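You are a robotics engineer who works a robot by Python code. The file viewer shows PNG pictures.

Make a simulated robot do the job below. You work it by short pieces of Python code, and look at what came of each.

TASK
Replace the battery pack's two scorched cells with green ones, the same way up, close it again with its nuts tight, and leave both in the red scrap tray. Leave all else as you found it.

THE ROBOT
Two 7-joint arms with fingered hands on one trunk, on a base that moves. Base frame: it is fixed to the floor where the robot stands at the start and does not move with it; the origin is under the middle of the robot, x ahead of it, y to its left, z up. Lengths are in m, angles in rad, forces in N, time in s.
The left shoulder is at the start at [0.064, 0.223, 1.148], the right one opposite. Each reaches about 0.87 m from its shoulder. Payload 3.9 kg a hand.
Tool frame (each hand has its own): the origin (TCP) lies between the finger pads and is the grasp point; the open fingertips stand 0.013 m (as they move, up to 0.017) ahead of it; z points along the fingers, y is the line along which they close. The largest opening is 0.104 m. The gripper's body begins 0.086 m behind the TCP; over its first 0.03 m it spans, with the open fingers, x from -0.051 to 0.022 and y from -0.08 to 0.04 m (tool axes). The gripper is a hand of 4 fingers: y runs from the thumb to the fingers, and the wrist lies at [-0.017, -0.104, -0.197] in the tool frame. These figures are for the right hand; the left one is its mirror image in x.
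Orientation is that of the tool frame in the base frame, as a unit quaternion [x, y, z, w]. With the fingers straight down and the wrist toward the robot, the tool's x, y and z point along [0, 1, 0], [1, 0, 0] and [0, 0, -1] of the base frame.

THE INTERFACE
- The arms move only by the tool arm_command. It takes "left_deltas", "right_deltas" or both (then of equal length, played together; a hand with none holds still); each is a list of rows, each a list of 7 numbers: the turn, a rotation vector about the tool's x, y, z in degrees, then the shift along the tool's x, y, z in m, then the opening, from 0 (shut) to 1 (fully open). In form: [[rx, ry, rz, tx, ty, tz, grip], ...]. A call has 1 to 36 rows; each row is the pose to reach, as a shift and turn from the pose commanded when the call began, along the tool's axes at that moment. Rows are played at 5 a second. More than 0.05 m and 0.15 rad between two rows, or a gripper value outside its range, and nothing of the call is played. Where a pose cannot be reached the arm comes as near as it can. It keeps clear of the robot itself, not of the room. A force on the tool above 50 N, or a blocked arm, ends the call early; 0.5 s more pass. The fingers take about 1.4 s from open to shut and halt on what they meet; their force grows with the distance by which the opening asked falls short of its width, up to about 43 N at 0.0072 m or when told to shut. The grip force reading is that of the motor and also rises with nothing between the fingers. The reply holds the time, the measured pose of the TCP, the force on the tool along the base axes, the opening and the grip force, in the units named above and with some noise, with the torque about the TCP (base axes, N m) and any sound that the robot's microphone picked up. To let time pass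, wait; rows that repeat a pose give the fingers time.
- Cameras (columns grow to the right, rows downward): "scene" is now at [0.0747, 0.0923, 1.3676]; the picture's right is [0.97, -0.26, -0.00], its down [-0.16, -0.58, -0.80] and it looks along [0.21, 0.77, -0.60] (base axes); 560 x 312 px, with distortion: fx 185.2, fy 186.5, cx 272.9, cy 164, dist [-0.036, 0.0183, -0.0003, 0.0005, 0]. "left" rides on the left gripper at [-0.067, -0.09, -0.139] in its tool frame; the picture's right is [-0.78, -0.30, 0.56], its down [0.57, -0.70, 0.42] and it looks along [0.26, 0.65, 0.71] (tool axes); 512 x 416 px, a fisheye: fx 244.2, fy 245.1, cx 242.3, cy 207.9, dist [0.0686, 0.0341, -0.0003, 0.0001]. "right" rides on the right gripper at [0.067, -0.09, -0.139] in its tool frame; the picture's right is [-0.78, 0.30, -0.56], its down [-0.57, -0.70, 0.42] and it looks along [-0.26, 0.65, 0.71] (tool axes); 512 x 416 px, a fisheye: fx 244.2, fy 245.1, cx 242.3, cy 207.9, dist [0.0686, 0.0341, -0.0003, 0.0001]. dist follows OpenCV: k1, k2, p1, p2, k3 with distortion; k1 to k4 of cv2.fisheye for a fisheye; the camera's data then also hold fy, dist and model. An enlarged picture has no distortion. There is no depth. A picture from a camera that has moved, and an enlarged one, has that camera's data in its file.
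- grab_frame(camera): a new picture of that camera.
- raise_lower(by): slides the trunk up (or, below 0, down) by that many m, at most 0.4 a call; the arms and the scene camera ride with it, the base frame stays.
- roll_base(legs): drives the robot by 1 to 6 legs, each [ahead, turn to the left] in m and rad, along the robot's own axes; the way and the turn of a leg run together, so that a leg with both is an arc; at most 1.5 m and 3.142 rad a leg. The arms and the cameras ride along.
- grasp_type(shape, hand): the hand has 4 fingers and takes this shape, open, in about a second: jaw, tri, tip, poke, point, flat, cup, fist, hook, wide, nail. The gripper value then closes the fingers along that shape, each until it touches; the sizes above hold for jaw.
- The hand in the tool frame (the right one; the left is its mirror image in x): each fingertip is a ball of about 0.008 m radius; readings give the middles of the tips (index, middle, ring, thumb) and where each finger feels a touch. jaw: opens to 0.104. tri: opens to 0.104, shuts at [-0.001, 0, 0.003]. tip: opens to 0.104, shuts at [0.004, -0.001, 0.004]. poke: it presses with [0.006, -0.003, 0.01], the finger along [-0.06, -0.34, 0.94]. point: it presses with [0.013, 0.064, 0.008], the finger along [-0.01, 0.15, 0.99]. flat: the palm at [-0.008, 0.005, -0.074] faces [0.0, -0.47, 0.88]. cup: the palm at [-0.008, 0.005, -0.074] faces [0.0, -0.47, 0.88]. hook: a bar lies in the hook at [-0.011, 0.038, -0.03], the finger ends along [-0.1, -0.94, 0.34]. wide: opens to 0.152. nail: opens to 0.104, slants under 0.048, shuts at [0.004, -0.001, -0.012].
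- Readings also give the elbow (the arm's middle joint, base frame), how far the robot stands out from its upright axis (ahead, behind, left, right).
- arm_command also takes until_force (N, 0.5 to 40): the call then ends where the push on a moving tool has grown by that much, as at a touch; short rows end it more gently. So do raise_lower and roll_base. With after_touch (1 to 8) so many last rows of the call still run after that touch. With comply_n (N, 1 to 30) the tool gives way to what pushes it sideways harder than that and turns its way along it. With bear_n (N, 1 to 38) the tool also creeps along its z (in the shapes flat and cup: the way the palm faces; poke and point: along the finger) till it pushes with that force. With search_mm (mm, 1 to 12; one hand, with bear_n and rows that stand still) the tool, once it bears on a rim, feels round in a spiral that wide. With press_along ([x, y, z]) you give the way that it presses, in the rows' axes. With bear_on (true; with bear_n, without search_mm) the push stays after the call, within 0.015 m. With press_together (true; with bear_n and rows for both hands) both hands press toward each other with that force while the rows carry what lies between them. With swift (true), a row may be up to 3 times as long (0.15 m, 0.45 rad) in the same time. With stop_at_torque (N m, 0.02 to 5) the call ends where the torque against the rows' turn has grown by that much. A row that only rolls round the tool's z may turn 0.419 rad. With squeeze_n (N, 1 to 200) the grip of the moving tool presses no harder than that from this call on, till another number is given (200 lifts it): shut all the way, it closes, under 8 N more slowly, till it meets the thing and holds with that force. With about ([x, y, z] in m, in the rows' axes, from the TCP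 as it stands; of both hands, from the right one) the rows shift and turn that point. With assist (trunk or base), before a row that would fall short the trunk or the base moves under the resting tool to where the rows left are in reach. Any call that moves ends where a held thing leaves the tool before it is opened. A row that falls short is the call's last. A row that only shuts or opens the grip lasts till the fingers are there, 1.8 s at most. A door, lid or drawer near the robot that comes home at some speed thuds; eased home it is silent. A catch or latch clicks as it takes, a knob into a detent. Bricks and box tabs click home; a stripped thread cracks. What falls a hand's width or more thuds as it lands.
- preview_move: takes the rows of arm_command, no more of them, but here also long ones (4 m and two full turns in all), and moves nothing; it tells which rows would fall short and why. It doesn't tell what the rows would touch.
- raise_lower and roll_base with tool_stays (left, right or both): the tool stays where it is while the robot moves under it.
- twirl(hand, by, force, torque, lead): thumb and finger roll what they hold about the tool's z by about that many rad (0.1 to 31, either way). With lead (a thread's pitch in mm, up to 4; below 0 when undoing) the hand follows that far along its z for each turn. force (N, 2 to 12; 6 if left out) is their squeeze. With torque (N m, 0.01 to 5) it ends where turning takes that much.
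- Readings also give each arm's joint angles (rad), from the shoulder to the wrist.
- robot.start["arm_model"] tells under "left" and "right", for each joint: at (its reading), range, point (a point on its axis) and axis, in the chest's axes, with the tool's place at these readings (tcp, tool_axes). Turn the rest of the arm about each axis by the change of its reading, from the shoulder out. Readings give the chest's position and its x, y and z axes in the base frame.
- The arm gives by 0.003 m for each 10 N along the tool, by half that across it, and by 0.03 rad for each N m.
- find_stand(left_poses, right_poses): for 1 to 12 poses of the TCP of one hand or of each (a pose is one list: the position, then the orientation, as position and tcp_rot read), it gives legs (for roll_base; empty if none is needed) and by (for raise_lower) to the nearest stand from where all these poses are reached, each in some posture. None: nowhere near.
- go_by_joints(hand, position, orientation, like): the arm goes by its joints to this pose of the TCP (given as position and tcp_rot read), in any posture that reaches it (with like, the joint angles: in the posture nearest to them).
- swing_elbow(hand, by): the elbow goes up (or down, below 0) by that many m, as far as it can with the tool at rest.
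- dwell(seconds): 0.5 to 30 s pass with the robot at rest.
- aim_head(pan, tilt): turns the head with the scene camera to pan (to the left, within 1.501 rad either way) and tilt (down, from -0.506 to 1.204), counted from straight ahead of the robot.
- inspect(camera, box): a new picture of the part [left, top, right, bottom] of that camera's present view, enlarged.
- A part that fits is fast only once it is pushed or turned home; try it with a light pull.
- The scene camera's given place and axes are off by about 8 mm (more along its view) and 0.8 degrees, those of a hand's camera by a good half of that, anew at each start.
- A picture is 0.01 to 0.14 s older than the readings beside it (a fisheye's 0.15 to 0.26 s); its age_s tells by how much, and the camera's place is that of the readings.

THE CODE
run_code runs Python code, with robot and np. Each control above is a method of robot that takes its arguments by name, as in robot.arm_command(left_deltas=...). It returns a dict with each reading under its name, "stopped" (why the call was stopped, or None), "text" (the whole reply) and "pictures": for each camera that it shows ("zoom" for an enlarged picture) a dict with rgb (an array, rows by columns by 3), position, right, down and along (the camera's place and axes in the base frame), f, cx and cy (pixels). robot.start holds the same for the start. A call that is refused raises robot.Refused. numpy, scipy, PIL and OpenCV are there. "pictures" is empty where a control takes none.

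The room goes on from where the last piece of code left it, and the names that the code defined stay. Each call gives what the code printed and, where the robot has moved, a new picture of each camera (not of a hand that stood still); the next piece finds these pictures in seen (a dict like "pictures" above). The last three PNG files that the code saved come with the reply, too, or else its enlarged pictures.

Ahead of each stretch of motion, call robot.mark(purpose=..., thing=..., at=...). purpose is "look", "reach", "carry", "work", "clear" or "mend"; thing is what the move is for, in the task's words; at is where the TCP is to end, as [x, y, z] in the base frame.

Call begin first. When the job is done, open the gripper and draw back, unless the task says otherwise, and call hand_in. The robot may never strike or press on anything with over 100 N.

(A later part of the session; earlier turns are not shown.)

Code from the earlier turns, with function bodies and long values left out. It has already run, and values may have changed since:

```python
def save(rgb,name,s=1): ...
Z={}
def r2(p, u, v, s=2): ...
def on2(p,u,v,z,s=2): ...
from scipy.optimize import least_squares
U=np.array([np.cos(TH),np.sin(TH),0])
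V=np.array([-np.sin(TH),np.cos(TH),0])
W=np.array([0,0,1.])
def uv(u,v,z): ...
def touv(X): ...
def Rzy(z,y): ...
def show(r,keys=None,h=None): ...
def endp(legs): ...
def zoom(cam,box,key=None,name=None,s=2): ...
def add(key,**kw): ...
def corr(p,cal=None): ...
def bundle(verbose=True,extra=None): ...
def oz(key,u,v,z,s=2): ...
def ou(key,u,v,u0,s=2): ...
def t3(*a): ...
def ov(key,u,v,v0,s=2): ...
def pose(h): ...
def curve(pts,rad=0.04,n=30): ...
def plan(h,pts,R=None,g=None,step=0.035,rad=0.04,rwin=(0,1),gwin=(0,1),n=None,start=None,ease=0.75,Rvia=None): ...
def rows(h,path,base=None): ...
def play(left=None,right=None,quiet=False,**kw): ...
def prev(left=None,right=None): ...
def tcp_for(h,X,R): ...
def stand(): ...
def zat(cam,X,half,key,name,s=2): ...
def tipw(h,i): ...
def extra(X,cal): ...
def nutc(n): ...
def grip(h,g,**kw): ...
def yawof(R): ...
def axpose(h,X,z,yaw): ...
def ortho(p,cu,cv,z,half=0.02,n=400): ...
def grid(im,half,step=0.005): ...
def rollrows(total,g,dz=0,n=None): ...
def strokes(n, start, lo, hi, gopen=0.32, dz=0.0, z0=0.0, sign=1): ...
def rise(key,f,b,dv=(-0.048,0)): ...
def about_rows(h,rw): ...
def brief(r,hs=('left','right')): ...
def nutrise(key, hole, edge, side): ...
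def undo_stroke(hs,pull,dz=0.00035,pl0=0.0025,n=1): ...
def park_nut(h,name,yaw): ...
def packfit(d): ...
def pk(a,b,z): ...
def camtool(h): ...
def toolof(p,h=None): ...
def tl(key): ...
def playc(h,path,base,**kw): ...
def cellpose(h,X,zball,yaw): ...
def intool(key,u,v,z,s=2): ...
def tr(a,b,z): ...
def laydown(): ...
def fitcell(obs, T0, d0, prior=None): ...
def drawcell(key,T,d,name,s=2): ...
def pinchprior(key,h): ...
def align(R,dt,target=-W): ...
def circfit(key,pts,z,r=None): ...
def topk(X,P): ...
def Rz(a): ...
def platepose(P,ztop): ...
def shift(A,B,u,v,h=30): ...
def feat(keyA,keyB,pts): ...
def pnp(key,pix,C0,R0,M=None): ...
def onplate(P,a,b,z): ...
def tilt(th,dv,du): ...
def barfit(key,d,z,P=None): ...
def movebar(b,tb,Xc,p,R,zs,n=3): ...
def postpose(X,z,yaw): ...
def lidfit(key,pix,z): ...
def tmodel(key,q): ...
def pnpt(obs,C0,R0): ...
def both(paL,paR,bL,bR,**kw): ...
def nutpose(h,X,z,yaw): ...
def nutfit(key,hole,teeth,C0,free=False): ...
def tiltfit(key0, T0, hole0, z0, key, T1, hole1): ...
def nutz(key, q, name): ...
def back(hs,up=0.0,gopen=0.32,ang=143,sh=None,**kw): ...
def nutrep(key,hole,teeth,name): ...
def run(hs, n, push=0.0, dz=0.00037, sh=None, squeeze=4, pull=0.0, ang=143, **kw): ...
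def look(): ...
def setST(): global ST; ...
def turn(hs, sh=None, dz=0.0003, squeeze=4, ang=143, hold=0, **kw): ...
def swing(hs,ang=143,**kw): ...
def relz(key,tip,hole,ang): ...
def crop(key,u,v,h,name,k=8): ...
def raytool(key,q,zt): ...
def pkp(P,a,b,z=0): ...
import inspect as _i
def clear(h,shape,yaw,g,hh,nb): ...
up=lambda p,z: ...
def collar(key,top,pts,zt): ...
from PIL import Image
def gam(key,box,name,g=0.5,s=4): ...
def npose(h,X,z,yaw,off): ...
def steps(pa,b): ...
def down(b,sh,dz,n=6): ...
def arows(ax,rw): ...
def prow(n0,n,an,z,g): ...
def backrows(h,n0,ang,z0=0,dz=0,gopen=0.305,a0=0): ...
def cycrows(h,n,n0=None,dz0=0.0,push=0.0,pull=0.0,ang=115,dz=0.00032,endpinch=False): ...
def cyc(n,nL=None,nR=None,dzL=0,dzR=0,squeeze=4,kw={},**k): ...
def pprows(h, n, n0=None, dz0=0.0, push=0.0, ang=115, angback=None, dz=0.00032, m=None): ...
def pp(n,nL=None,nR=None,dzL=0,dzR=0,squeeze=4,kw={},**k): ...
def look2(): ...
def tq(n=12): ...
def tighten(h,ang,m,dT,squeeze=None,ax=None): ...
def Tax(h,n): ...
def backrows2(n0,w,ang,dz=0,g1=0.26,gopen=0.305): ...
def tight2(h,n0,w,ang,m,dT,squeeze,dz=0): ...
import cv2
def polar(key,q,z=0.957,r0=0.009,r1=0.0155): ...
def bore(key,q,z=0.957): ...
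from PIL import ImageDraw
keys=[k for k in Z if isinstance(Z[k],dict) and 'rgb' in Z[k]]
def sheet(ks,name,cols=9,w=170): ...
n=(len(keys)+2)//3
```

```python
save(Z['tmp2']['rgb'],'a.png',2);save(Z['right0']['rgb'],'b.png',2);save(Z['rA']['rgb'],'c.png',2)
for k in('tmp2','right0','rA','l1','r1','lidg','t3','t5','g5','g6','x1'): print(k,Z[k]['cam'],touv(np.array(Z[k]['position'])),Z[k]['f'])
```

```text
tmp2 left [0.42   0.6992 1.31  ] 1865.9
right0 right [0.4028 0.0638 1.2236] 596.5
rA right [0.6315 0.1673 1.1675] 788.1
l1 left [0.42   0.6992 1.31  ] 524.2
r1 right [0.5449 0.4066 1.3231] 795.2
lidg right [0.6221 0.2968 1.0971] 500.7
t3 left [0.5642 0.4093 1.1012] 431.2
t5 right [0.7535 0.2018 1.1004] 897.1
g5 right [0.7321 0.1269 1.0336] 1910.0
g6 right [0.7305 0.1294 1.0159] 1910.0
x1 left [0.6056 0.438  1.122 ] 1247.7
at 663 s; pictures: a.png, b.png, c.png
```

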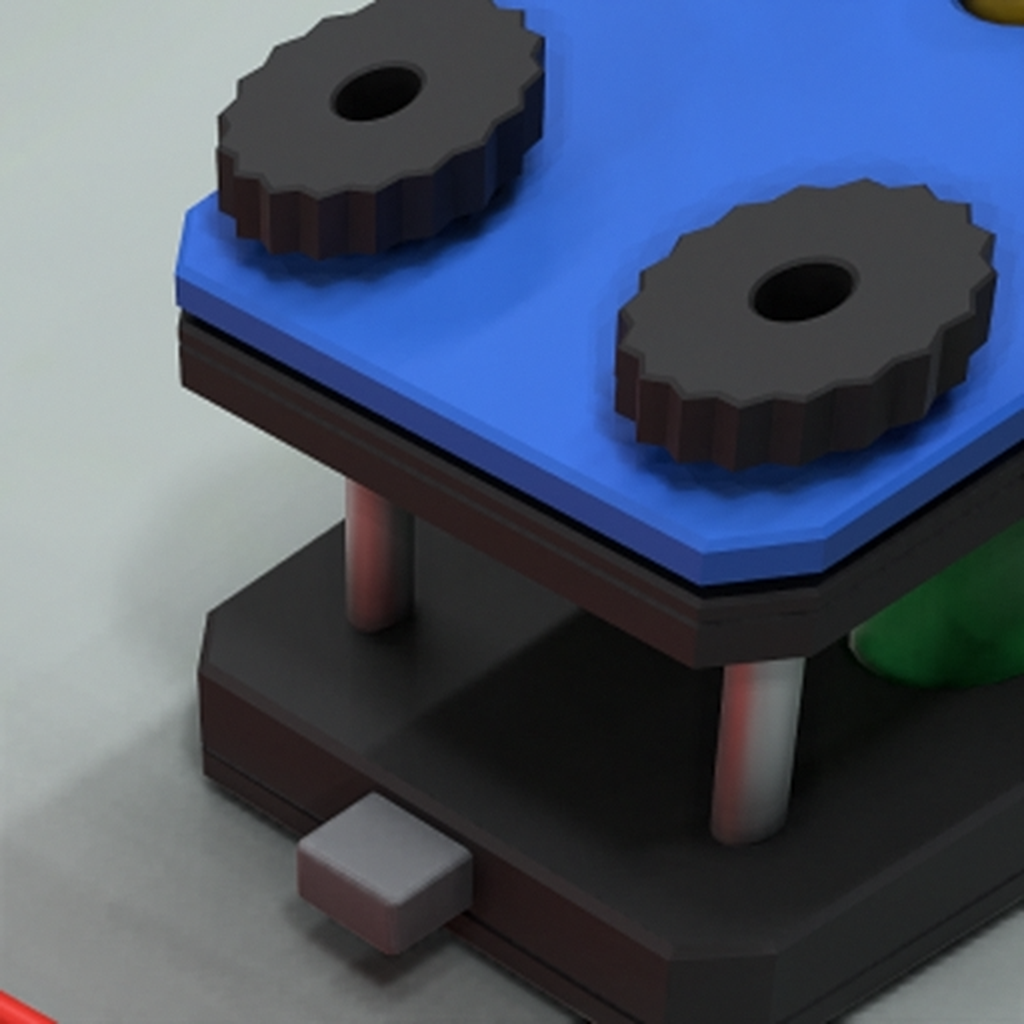

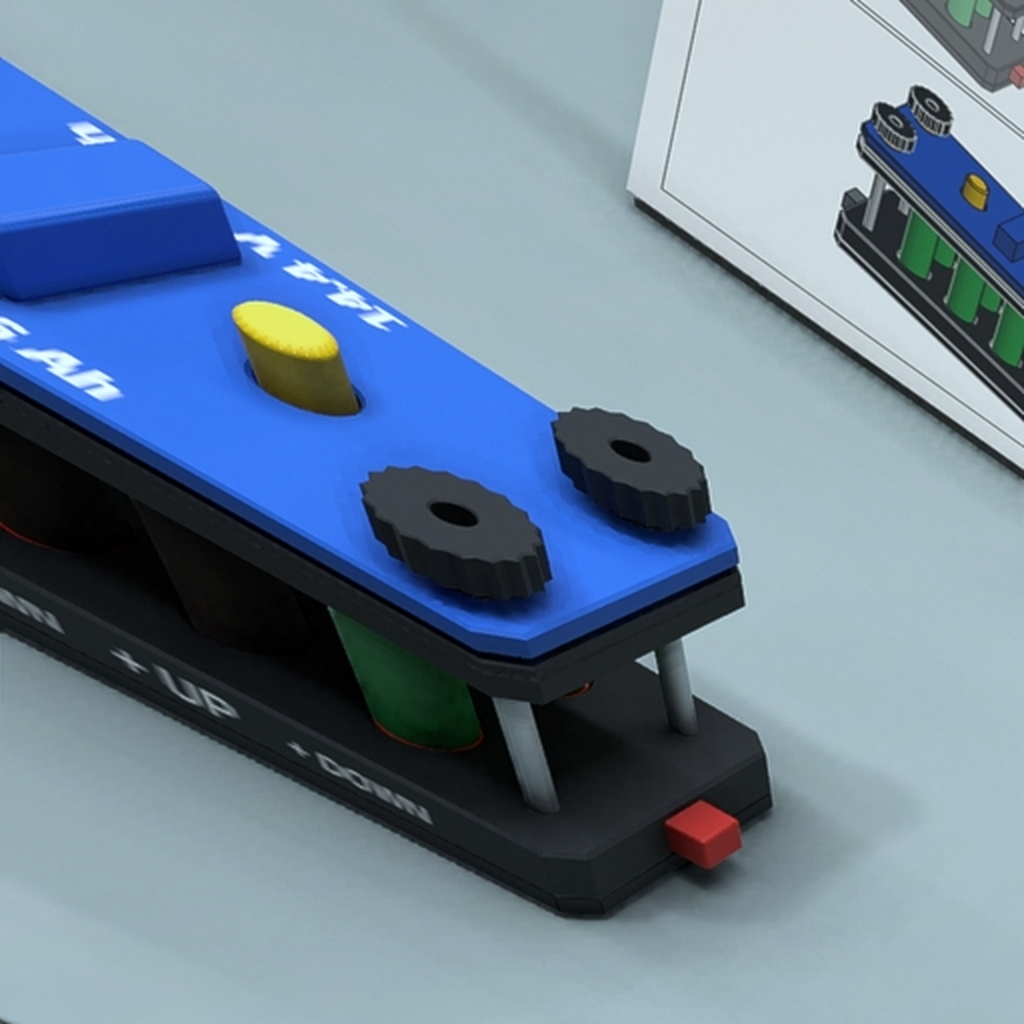

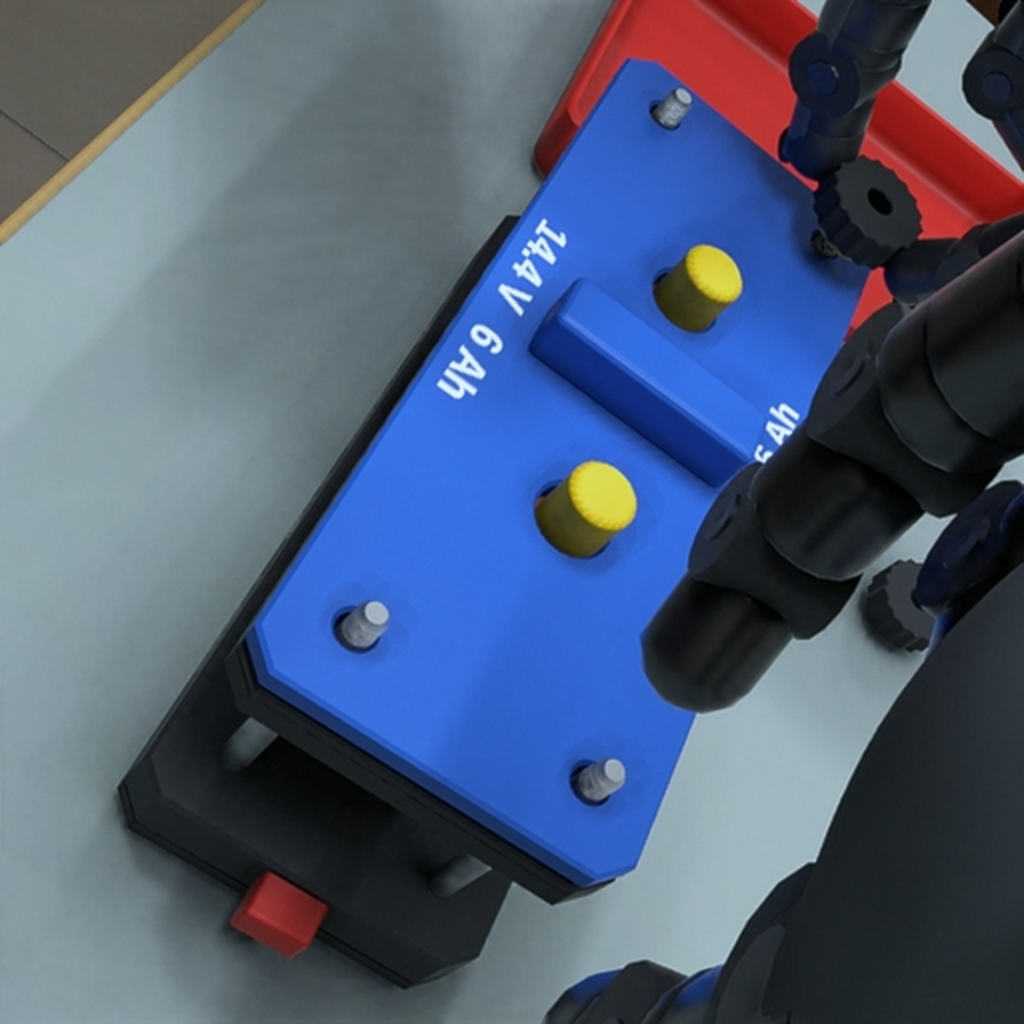

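```python
gam('g6',(620,560,1020,960),'a.png',0.8,5);save(Z['ld0']['rgb'],'b.png',2);save(Z['lidg']['rgb'],'c.png',2)
def prot(key,tip,hole,zl=0.9427):
    c=corr(Z[key]);H=on2(c,hole[0],hole[1],zl,2);o,d=r2(c,*tip);t=((H[:2]-o[:2])@d[:2])/(d[:2]@d[:2]);X=o+d*t
    return round((X[2]-zl)*1000,2),round(np.linalg.norm(X[:2]-H[:2])*1000,2),round(np.degrees(np.arcsin(-d[2]/np.linalg.norm(d))))
print('rA',prot('rA',(376,612),(358,629)),prot('rA',(613,770),(595,782)),prot('rA',(682,94),(669,113)))
print('x1',prot('x1',(447,739),(446,810)))
```

```text
rA (np.float64(7.22), np.float64(0.11), 56) (np.float64(6.22), np.float64(0.06), 53) (np.float64(6.34), np.float64(0.54), 35)
x1 (np.float64(7.23), np.float64(0.06), 50)
at 663 s; pictures: a.png, b.png, c.png
```

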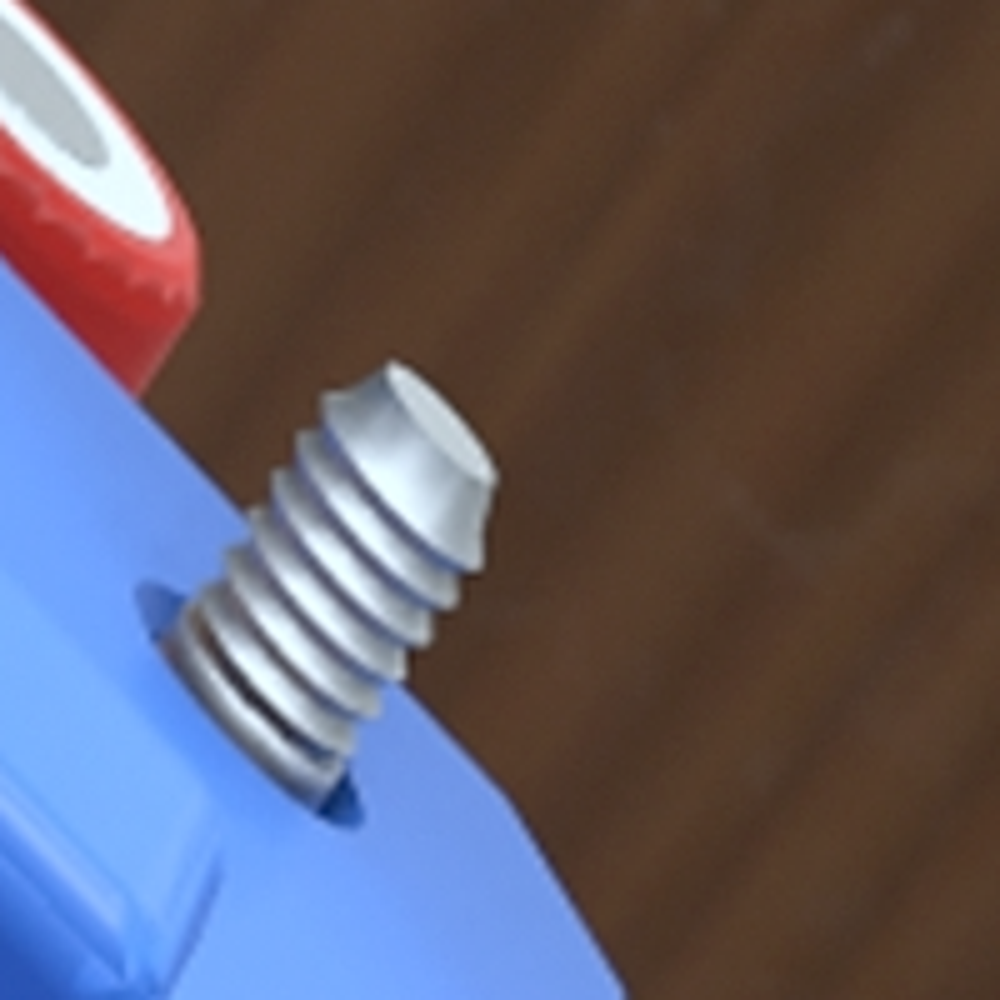

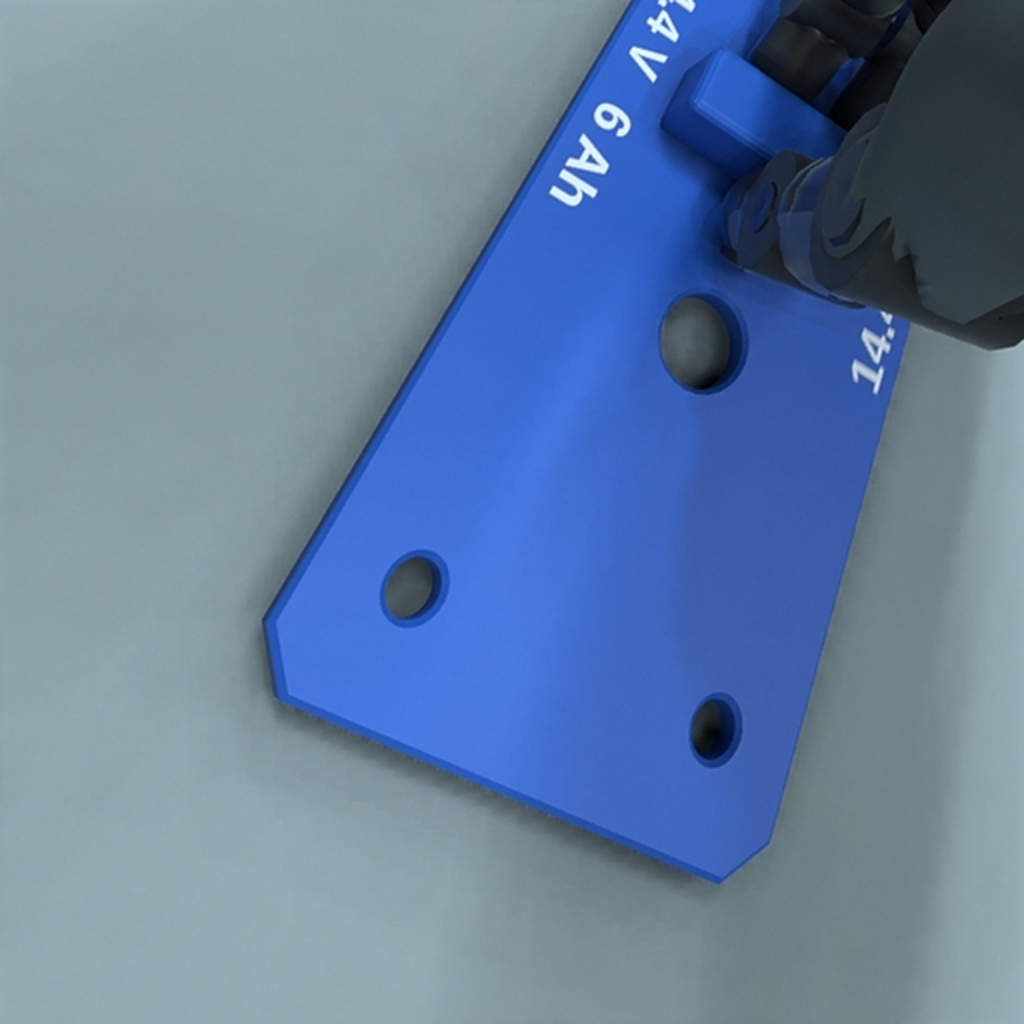

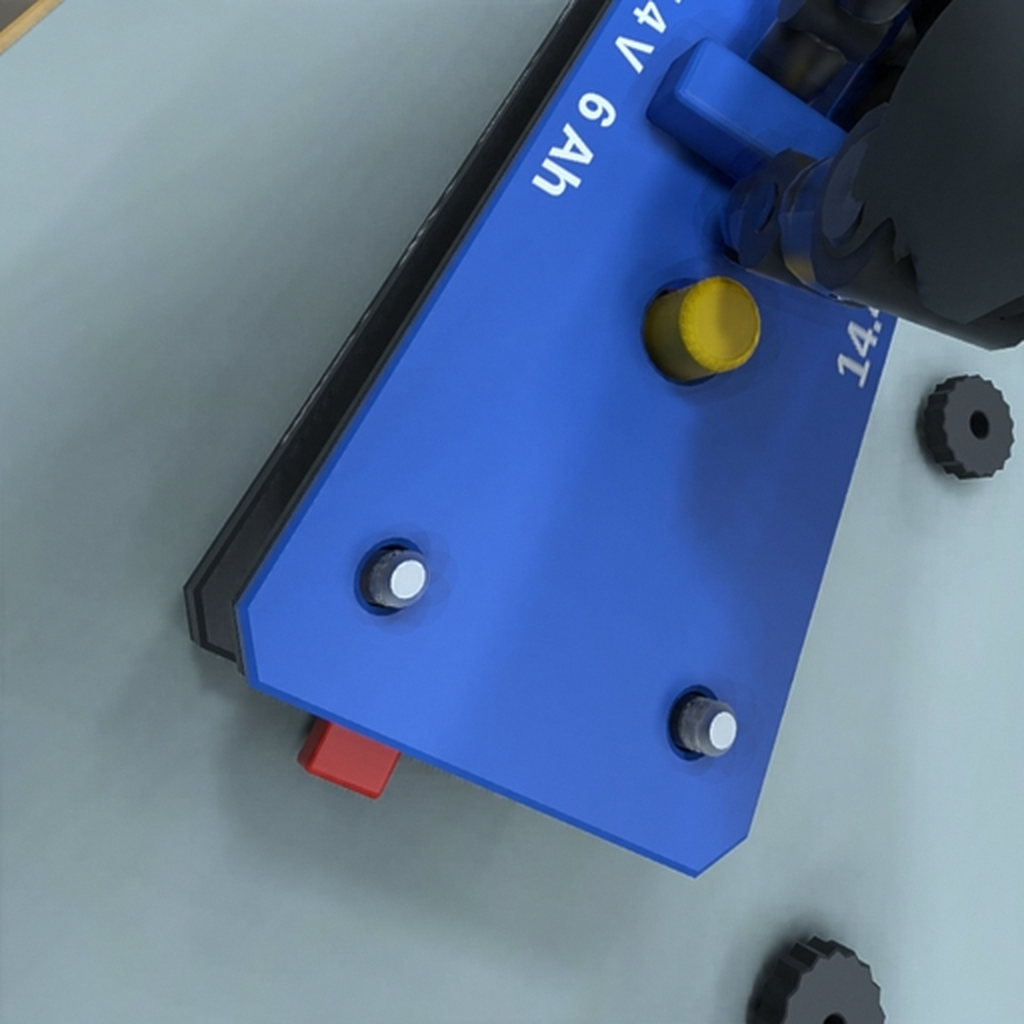

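```python
print('g6',prot('g6',(620+443/2.5,560+423/2.5),(620+249/2.5,560+705/2.5)))
def tiles(lst,name,half=30,k=5,g=0.7,cols=4):
    # lst: (key,(u,v)) in 2x pixels; a red cross marks the given pixel; ticks every 10 px
    w=2*half*k;rows_=(len(lst)+cols-1)//cols;im=np.zeros((rows_*w,cols*w,3),np.uint8)
    for i,(key,q) in enumerate(lst):
        gx=(np.arange(w)-w/2+0.5)/k;mx,my=np.meshgrid((q[0]+gx+0.5)/2-0.5,(q[1]+gx+0.5)/2-0.5)
        t=cv2.remap(np.ascontiguousarray(Z[key]['rgb']),mx.astype(np.float32),my.astype(np.float32),cv2.INTER_CUBIC);t=((t/255.)**g*255).astype(np.uint8)
        t[w//2-1:w//2+1,w//2-1:w//2+1]=(255,0,0);t[w//2,:12]=t[w//2,-12:]=t[:12,w//2]=t[-12:,w//2]=(255,0,0);t[0]=t[:,0]=0
        im[(i//cols)*w:(i//cols+1)*w,(i%cols)*w:(i%cols+1)*w]=t
    Image.fromarray(im).save(name)
tiles([('ld0',(415,588)),('ld0',(716,730)),('ld0',(275,624)),('ld0',(288,690)),('ld0',(720,875)),('ld0',(766,841))],'a.png',half=45,k=4,cols=3)
tiles([('tmp2',(378,91)),('tmp2',(804,289)),('tmp2',(703,552)),('tmp2',(825,541)),('tmp2',(177,274)),('tmp2',(187,212))],'b.png',half=65,k=3,cols=3)
tiles([('rA',(358,629)),('rA',(595,782)),('rA',(669,113)),('lidg',(390,576)),('lidg',(697,723))],'c.png',half=45,k=4,cols=3)
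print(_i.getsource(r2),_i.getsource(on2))
```

```text
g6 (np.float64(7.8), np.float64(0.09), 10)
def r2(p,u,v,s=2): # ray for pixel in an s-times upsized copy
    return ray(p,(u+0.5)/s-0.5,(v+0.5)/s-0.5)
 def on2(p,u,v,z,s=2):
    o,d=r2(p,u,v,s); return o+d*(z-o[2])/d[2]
at 663 s; pictures: a.png, b.png, c.png
```

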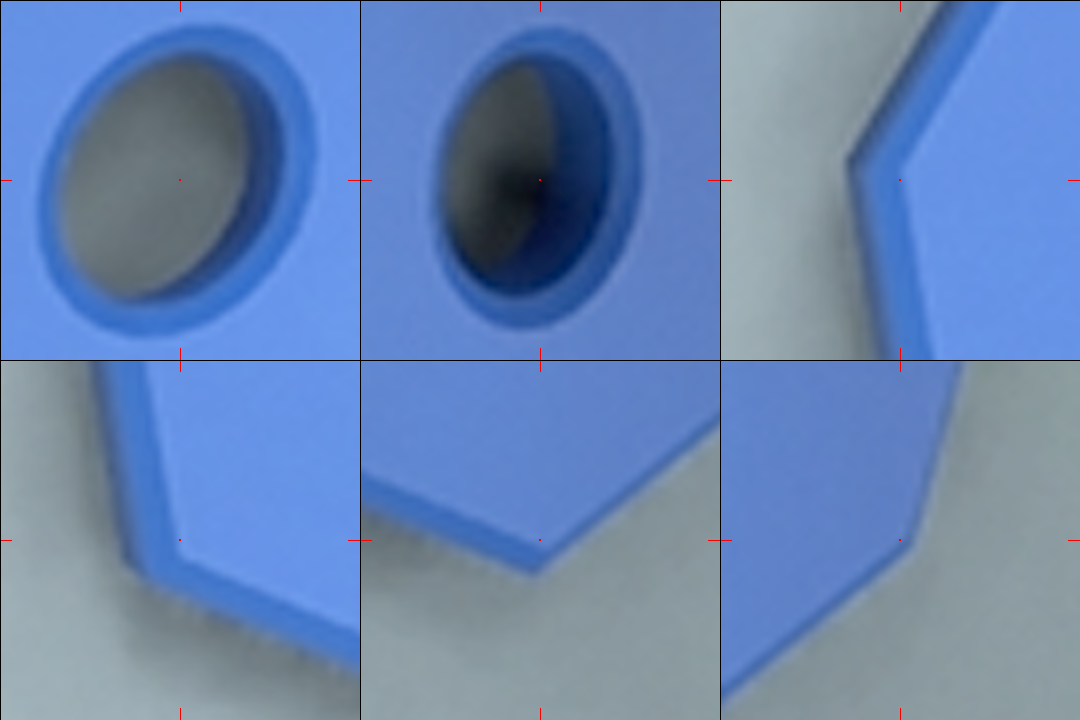

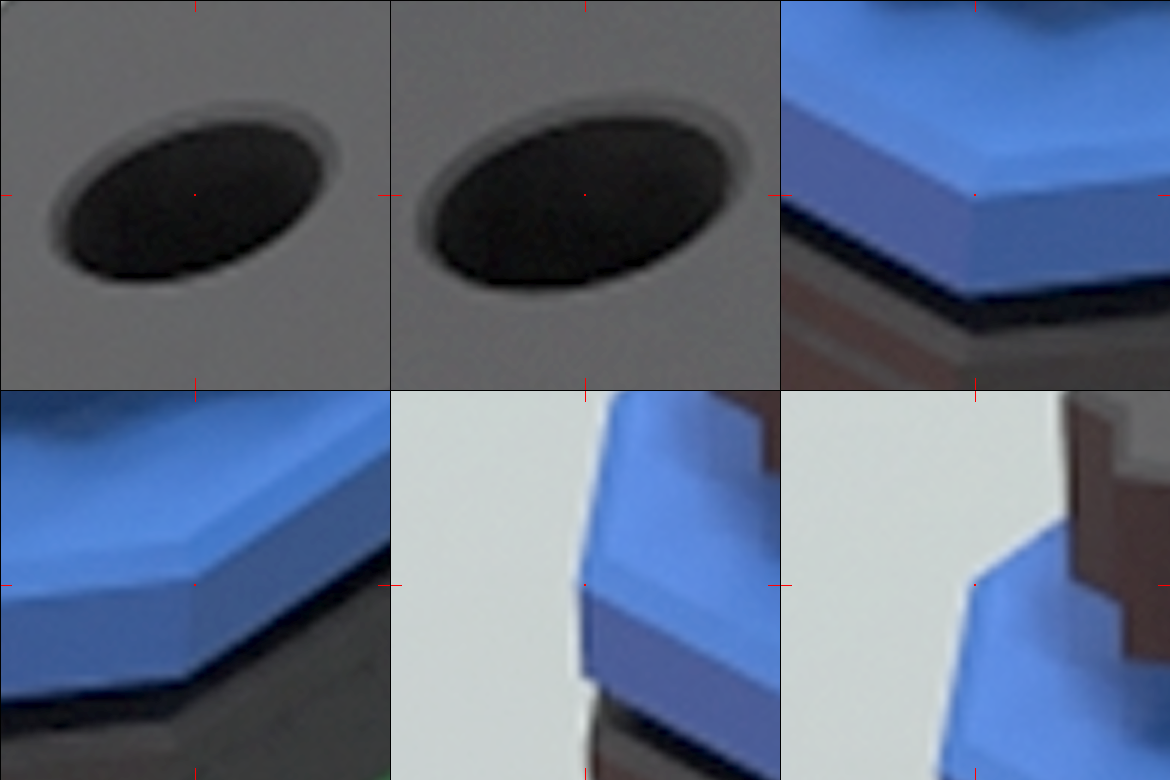

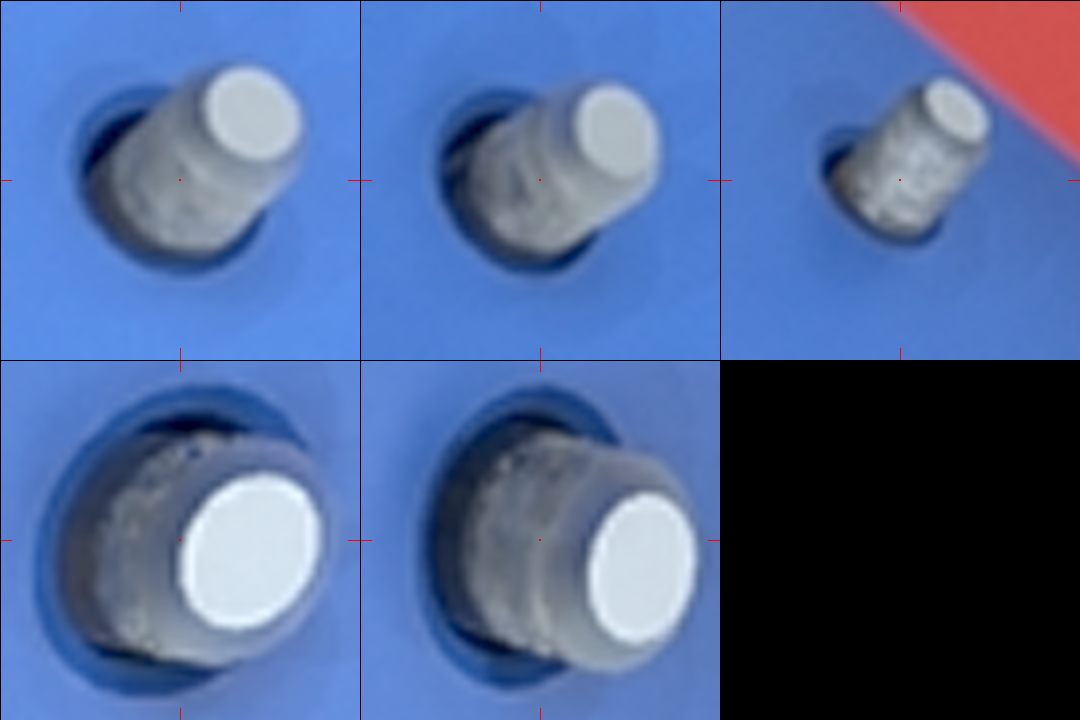

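```python
print('rA',prot('rA',(376.25,612.25),(356,629.25)),prot('rA',(613.75,770.25),(589.75,782.25)),prot('rA',(682.75,96),(664.5,115)))
print('lidg',prot('lidg',(407.5,579),(391,576)),prot('lidg',(722.5,730),(694,722.5)))
H=[oz('ld0',*q,0.864)[:2] for q in[(414.4,588),(715.4,729.5),(275.75,621.5),(288,694),(720.75,877),(767.75,840.5)]]
e=H[1]-H[0];s=np.linalg.norm(e);e/=s;f=np.array([e[1],-e[0]]);m=(H[0]+H[1])/2;print('hole dist',s)
L=np.array([[(h-m)@e,(h-m)@f] for h in H])*0.048/s;print(L*1000)
a1=(L[5,0]-L[2,0])/2;b1=(L[5,1]+L[2,1])/2;a2=(L[4,0]-L[3,0])/2;b2=(L[4,1]+L[3,1])/2;print(a1,b1,a2,b2)
c=corr(Z['tmp2'])
def pj(c,X):
    D=X-np.array(c['position']);zc=D@np.array(c['along']);return np.array([(c['f']*(D@np.array(c['right']))/zc+c['cx']+0.5)*2-0.5,(c['f']*(D@np.array(c['down']))/zc+c['cy']+0.5)*2-0.5])
def P(x,a,b,z): t=x[2];return uv(x[0]+a*np.cos(t)-b*np.sin(t),x[1]+a*np.sin(t)+b*np.cos(t),z)
def res(x):
    zl=x[4];o=[(P(x,0.024,0,zl+x[3]),(378,91)),(P(x,-0.024,0,zl+x[3]),(803.5,289)),(P(x,-a2,b2,zl),(704,540.3)),(P(x,-a1,b1,zl),(823.3,526)),(P(x,a2,b2,zl),(181,265)),(P(x,a1,b1,zl),(187,211.5))]
    return np.concatenate([pj(c,X)-np.array(q) for X,q in o])
s=least_squares(res,[0.685,0.466,0,0.014,0.9427],x_scale=[1e-3,1e-3,1e-2,1e-3,1e-3]);print(s.x,np.round(s.fun,1))
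```

```text
rA (np.float64(7.66), np.float64(0.37), 56) (np.float64(7.66), np.float64(0.5), 53) (np.float64(7.31), np.float64(0.35), 36)
lidg (np.float64(8.36), np.float64(0.15), 76) (np.float64(8.2), np.float64(0.04), 60)
hole dist 0.0484647909657999
[[-24.       0.    ]
 [ 24.       0.    ]
 [-37.1506   8.5668]
 [-31.6244  14.1084]
 [ 31.5209  14.1475]
 [ 37.1438   8.7439]]
0.03714719754549891 0.00865533886444218 0.03157266289361173 0.014127969920674742
[0.685  0.4673 0.0026 0.0141 0.9449] [-4.5  0.2 -1.  -0.3  4.2  0.2 -2.   1.4  0.1  1.4  3.5 -3.1]
at 663 s; pictures: none, as the robot has not moved
```

```python
def circ(key,top,zt,items,name,box,k=3,g=0.55):
    c=corr(Z[key]);X=on2(c,top[0],top[1],zt,2)
    gx=np.arange(box[0],box[2],1/k);gy=np.arange(box[1],box[3],1/k);mx,my=np.meshgrid((gx+0.5)/2-0.5,(gy+0.5)/2-0.5)
    im=cv2.remap(np.ascontiguousarray(Z[key]['rgb']),mx.astype(np.float32),my.astype(np.float32),cv2.INTER_CUBIC);im=((im/255.)**g*255).astype(np.uint8)
    for dz,rr,col in items:
        for t in np.radians(np.arange(0,360,6)):
            q=pj(c,X+rr*(np.cos(t)*U+np.sin(t)*V)-dz*W);cv2.circle(im,(int(round((q[0]-box[0])*k)),int(round((q[1]-box[1])*k))),1,col,-1)
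    Image.fromarray(im).save(name);return touv(X)
it=[(0,0.00378,(255,255,0)),(0.0004,0.01285,(255,255,0)),(0.0135,0.0072,(255,0,0)),(0.0145,0.0068,(0,255,0))]
print(circ('g3',(555,295),0.9565,it,'a.png',(310,130,720,640),2))
print(circ('g8',(200+308/1.5,250+258/1.5),0.9545,it,'b.png',(200,230,760,830),2))
print(circ('g7',(150+655/1.5,250+259/1.5),0.9545,it,'c.png',(270,230,790,800),2))
```

```text
[0.6665 0.4665 0.9565]
[0.7288 0.2988 0.9545]
[0.7268 0.3291 0.9545]
at 663 s; pictures: a.png, b.png, c.png
```

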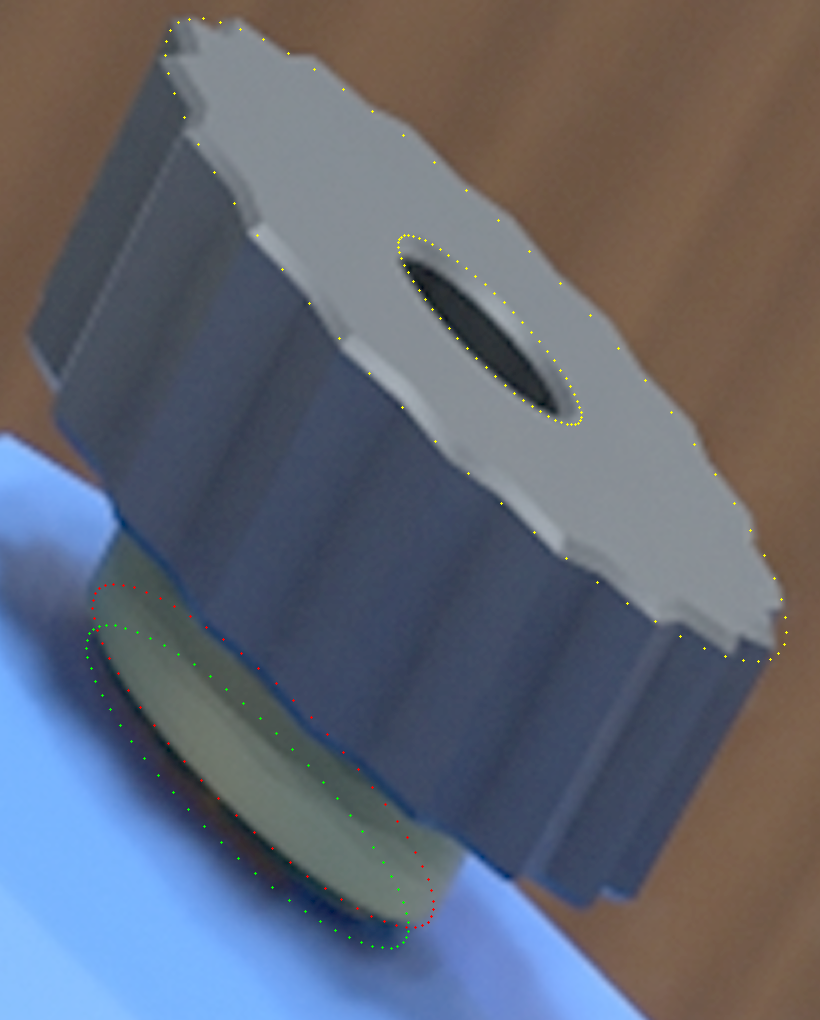

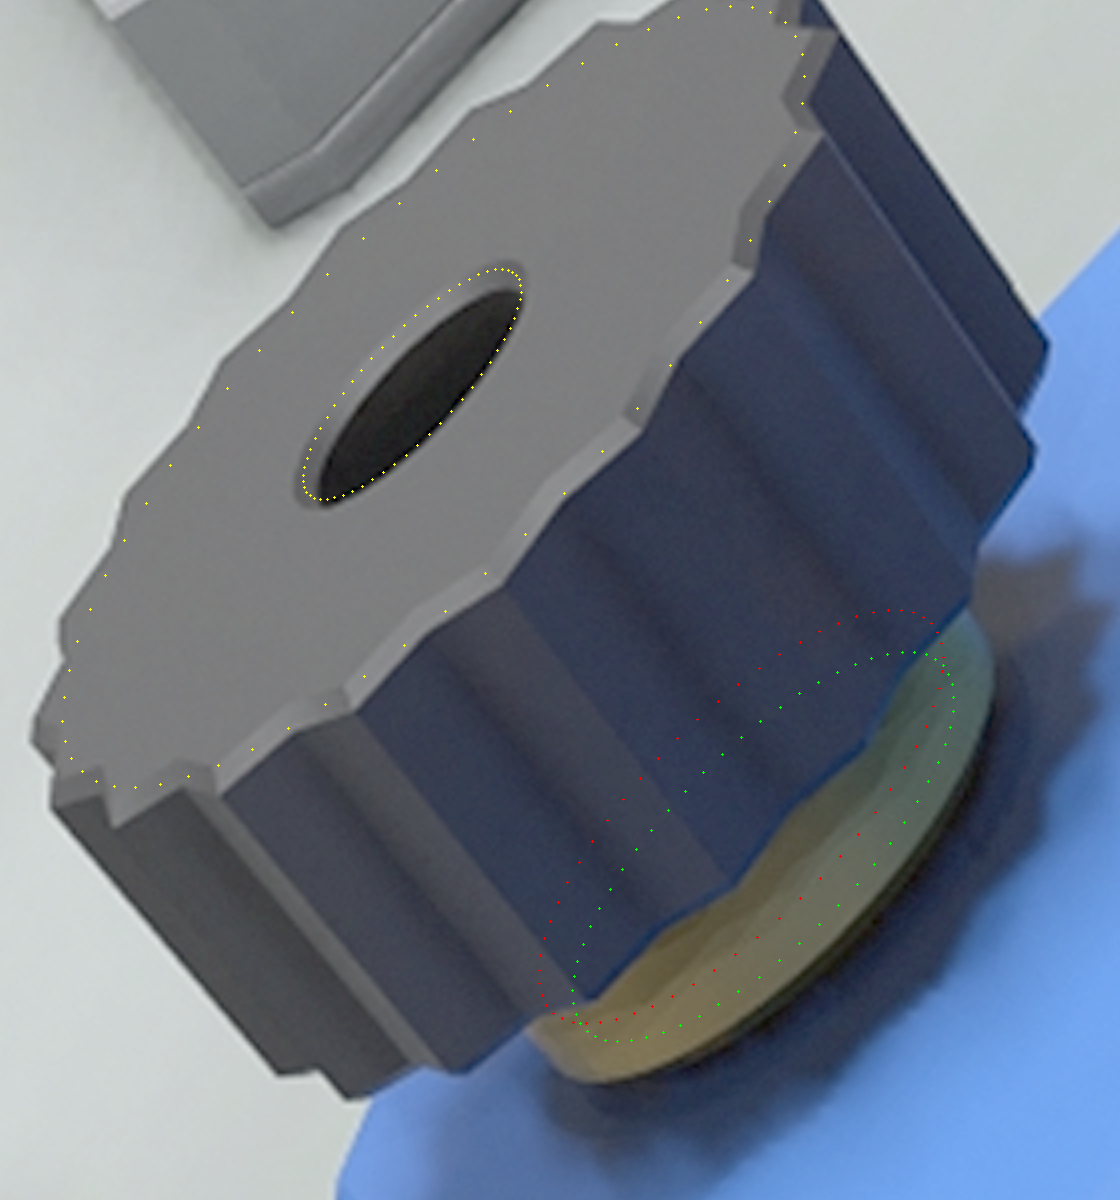

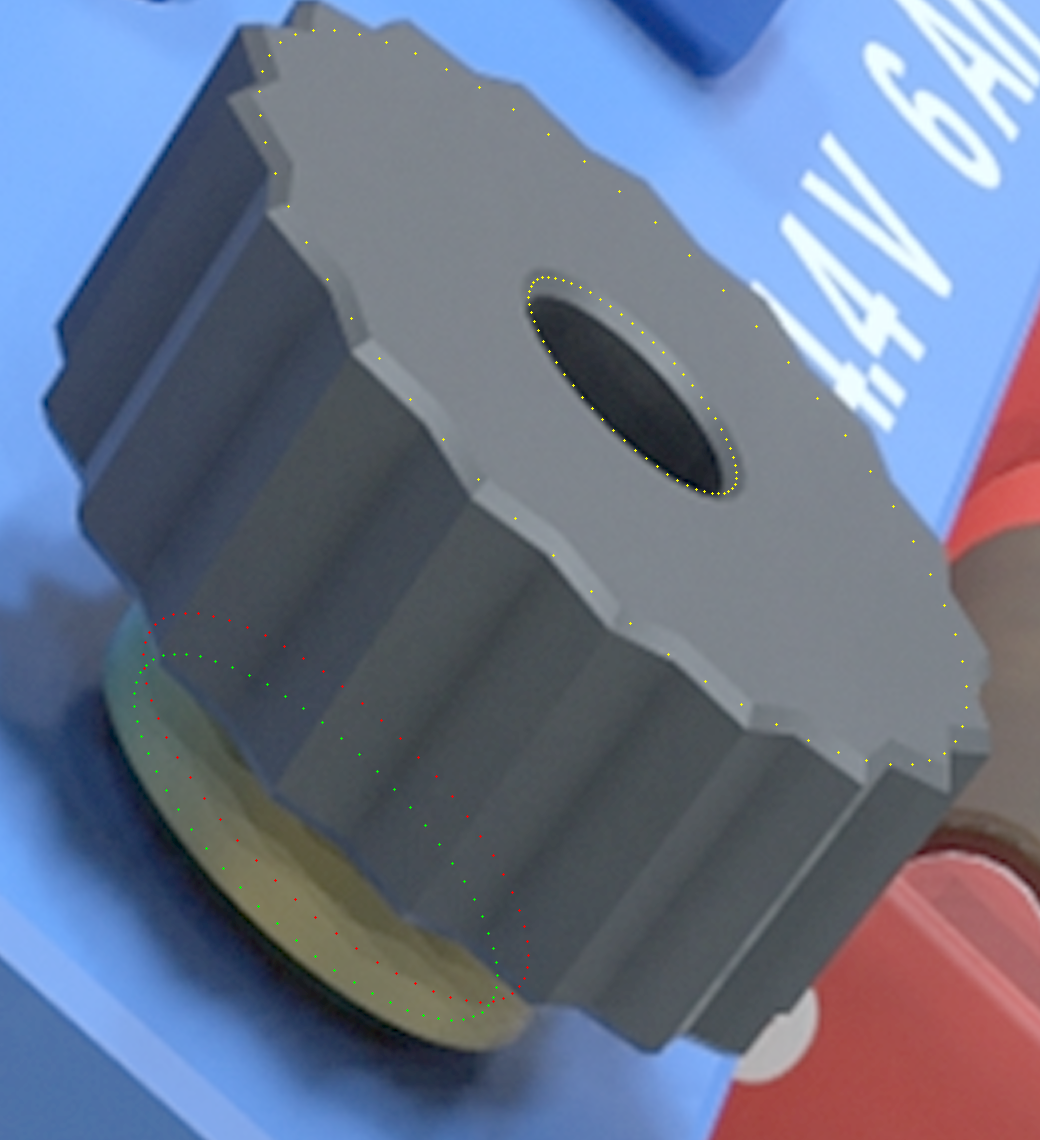

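```python
def gap(key,top,Xtrue,vert,off):
    c=corr(Z[key]);o,d=r2(c,*top);t=((Xtrue[:2]-o[:2])@d[:2])/(d[:2]@d[:2]);X=o+d*t
    a=np.radians(5.15);A=X+(off[0]*np.cos(a)-off[1]*np.sin(a))*U+(off[0]*np.sin(a)+off[1]*np.cos(a))*V
    o,d=r2(c,*vert);t=((A[:2]-o[:2])@d[:2])/(d[:2]@d[:2]);Y=o+d*t
    print(key,'nut top z',round(X[2],4),'top over lid mm',round((X[2]-Y[2])*1000,2),'side resid',round(np.linalg.norm(Y[:2]-A[:2])*1000,2),'elev',round(np.degrees(np.arcsin(-d[2]/np.linalg.norm(d)))));return X[2]
FLt=uv(0.6657,0.4697,0);BRt=uv(0.7278,0.3145,0)
z3=gap('g3',(555,295),FLt,(314,346.5),(-0.01315,0.00866))
z1=gap('g1',(474.9,496.9),BRt,(360+243/6,780+430/6),(0.01315,-0.00866))
z2=gap('g2',(557.3,486),BRt,(430+648/5,860+353/5),(0.01315,-0.00866))
gap('g2',(557.3,486),BRt,(430+140/5,860+255/5),(0.0076,-0.01413))
z7=gap('g7',(150+655/1.5,250+259/1.5),BRt,(150+493/1.5,250+926/1.5),(0.0076,-0.01413))
z8=gap('g8',(200+308/1.5,250+258/1.5),BRt,(200+256/1.5,250+852/1.5),(0.01315,-0.00866))
it=[(0,0.00378,(255,255,0)),(0.0004,0.01285,(255,255,0)),(0.0136,0.0072,(255,0,0)),(0.014,0.0068,(0,255,0))]
circ('g8',(200+308/1.5,250+258/1.5),z8,it,'b.png',(200,230,760,830),2)
circ('g7',(150+655/1.5,250+259/1.5),z7,it,'c.png',(270,230,790,800),2)
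tiles([('g3',(314,346.5)),('g8',(200+256/1.5,250+852/1.5)),('g7',(150+493/1.5,250+926/1.5))],'a.png',half=40,k=4,cols=3)
```

```text
g3 nut top z 0.9558 top over lid mm 14.56 side resid 0.26 elev 14
g1 nut top z 0.9539 top over lid mm 14.62 side resid 0.16 elev 27
g2 nut top z 0.9551 top over lid mm 14.51 side resid 0.34 elev 27
g2 nut top z 0.9551 top over lid mm 14.67 side resid 0.34 elev 28
g7 nut top z 0.9589 top over lid mm 14.6 side resid 0.24 elev 22
g8 nut top z 0.9592 top over lid mm 14.55 side resid 0.03 elev 20
at 663 s; pictures: b.png, c.png, a.png
```

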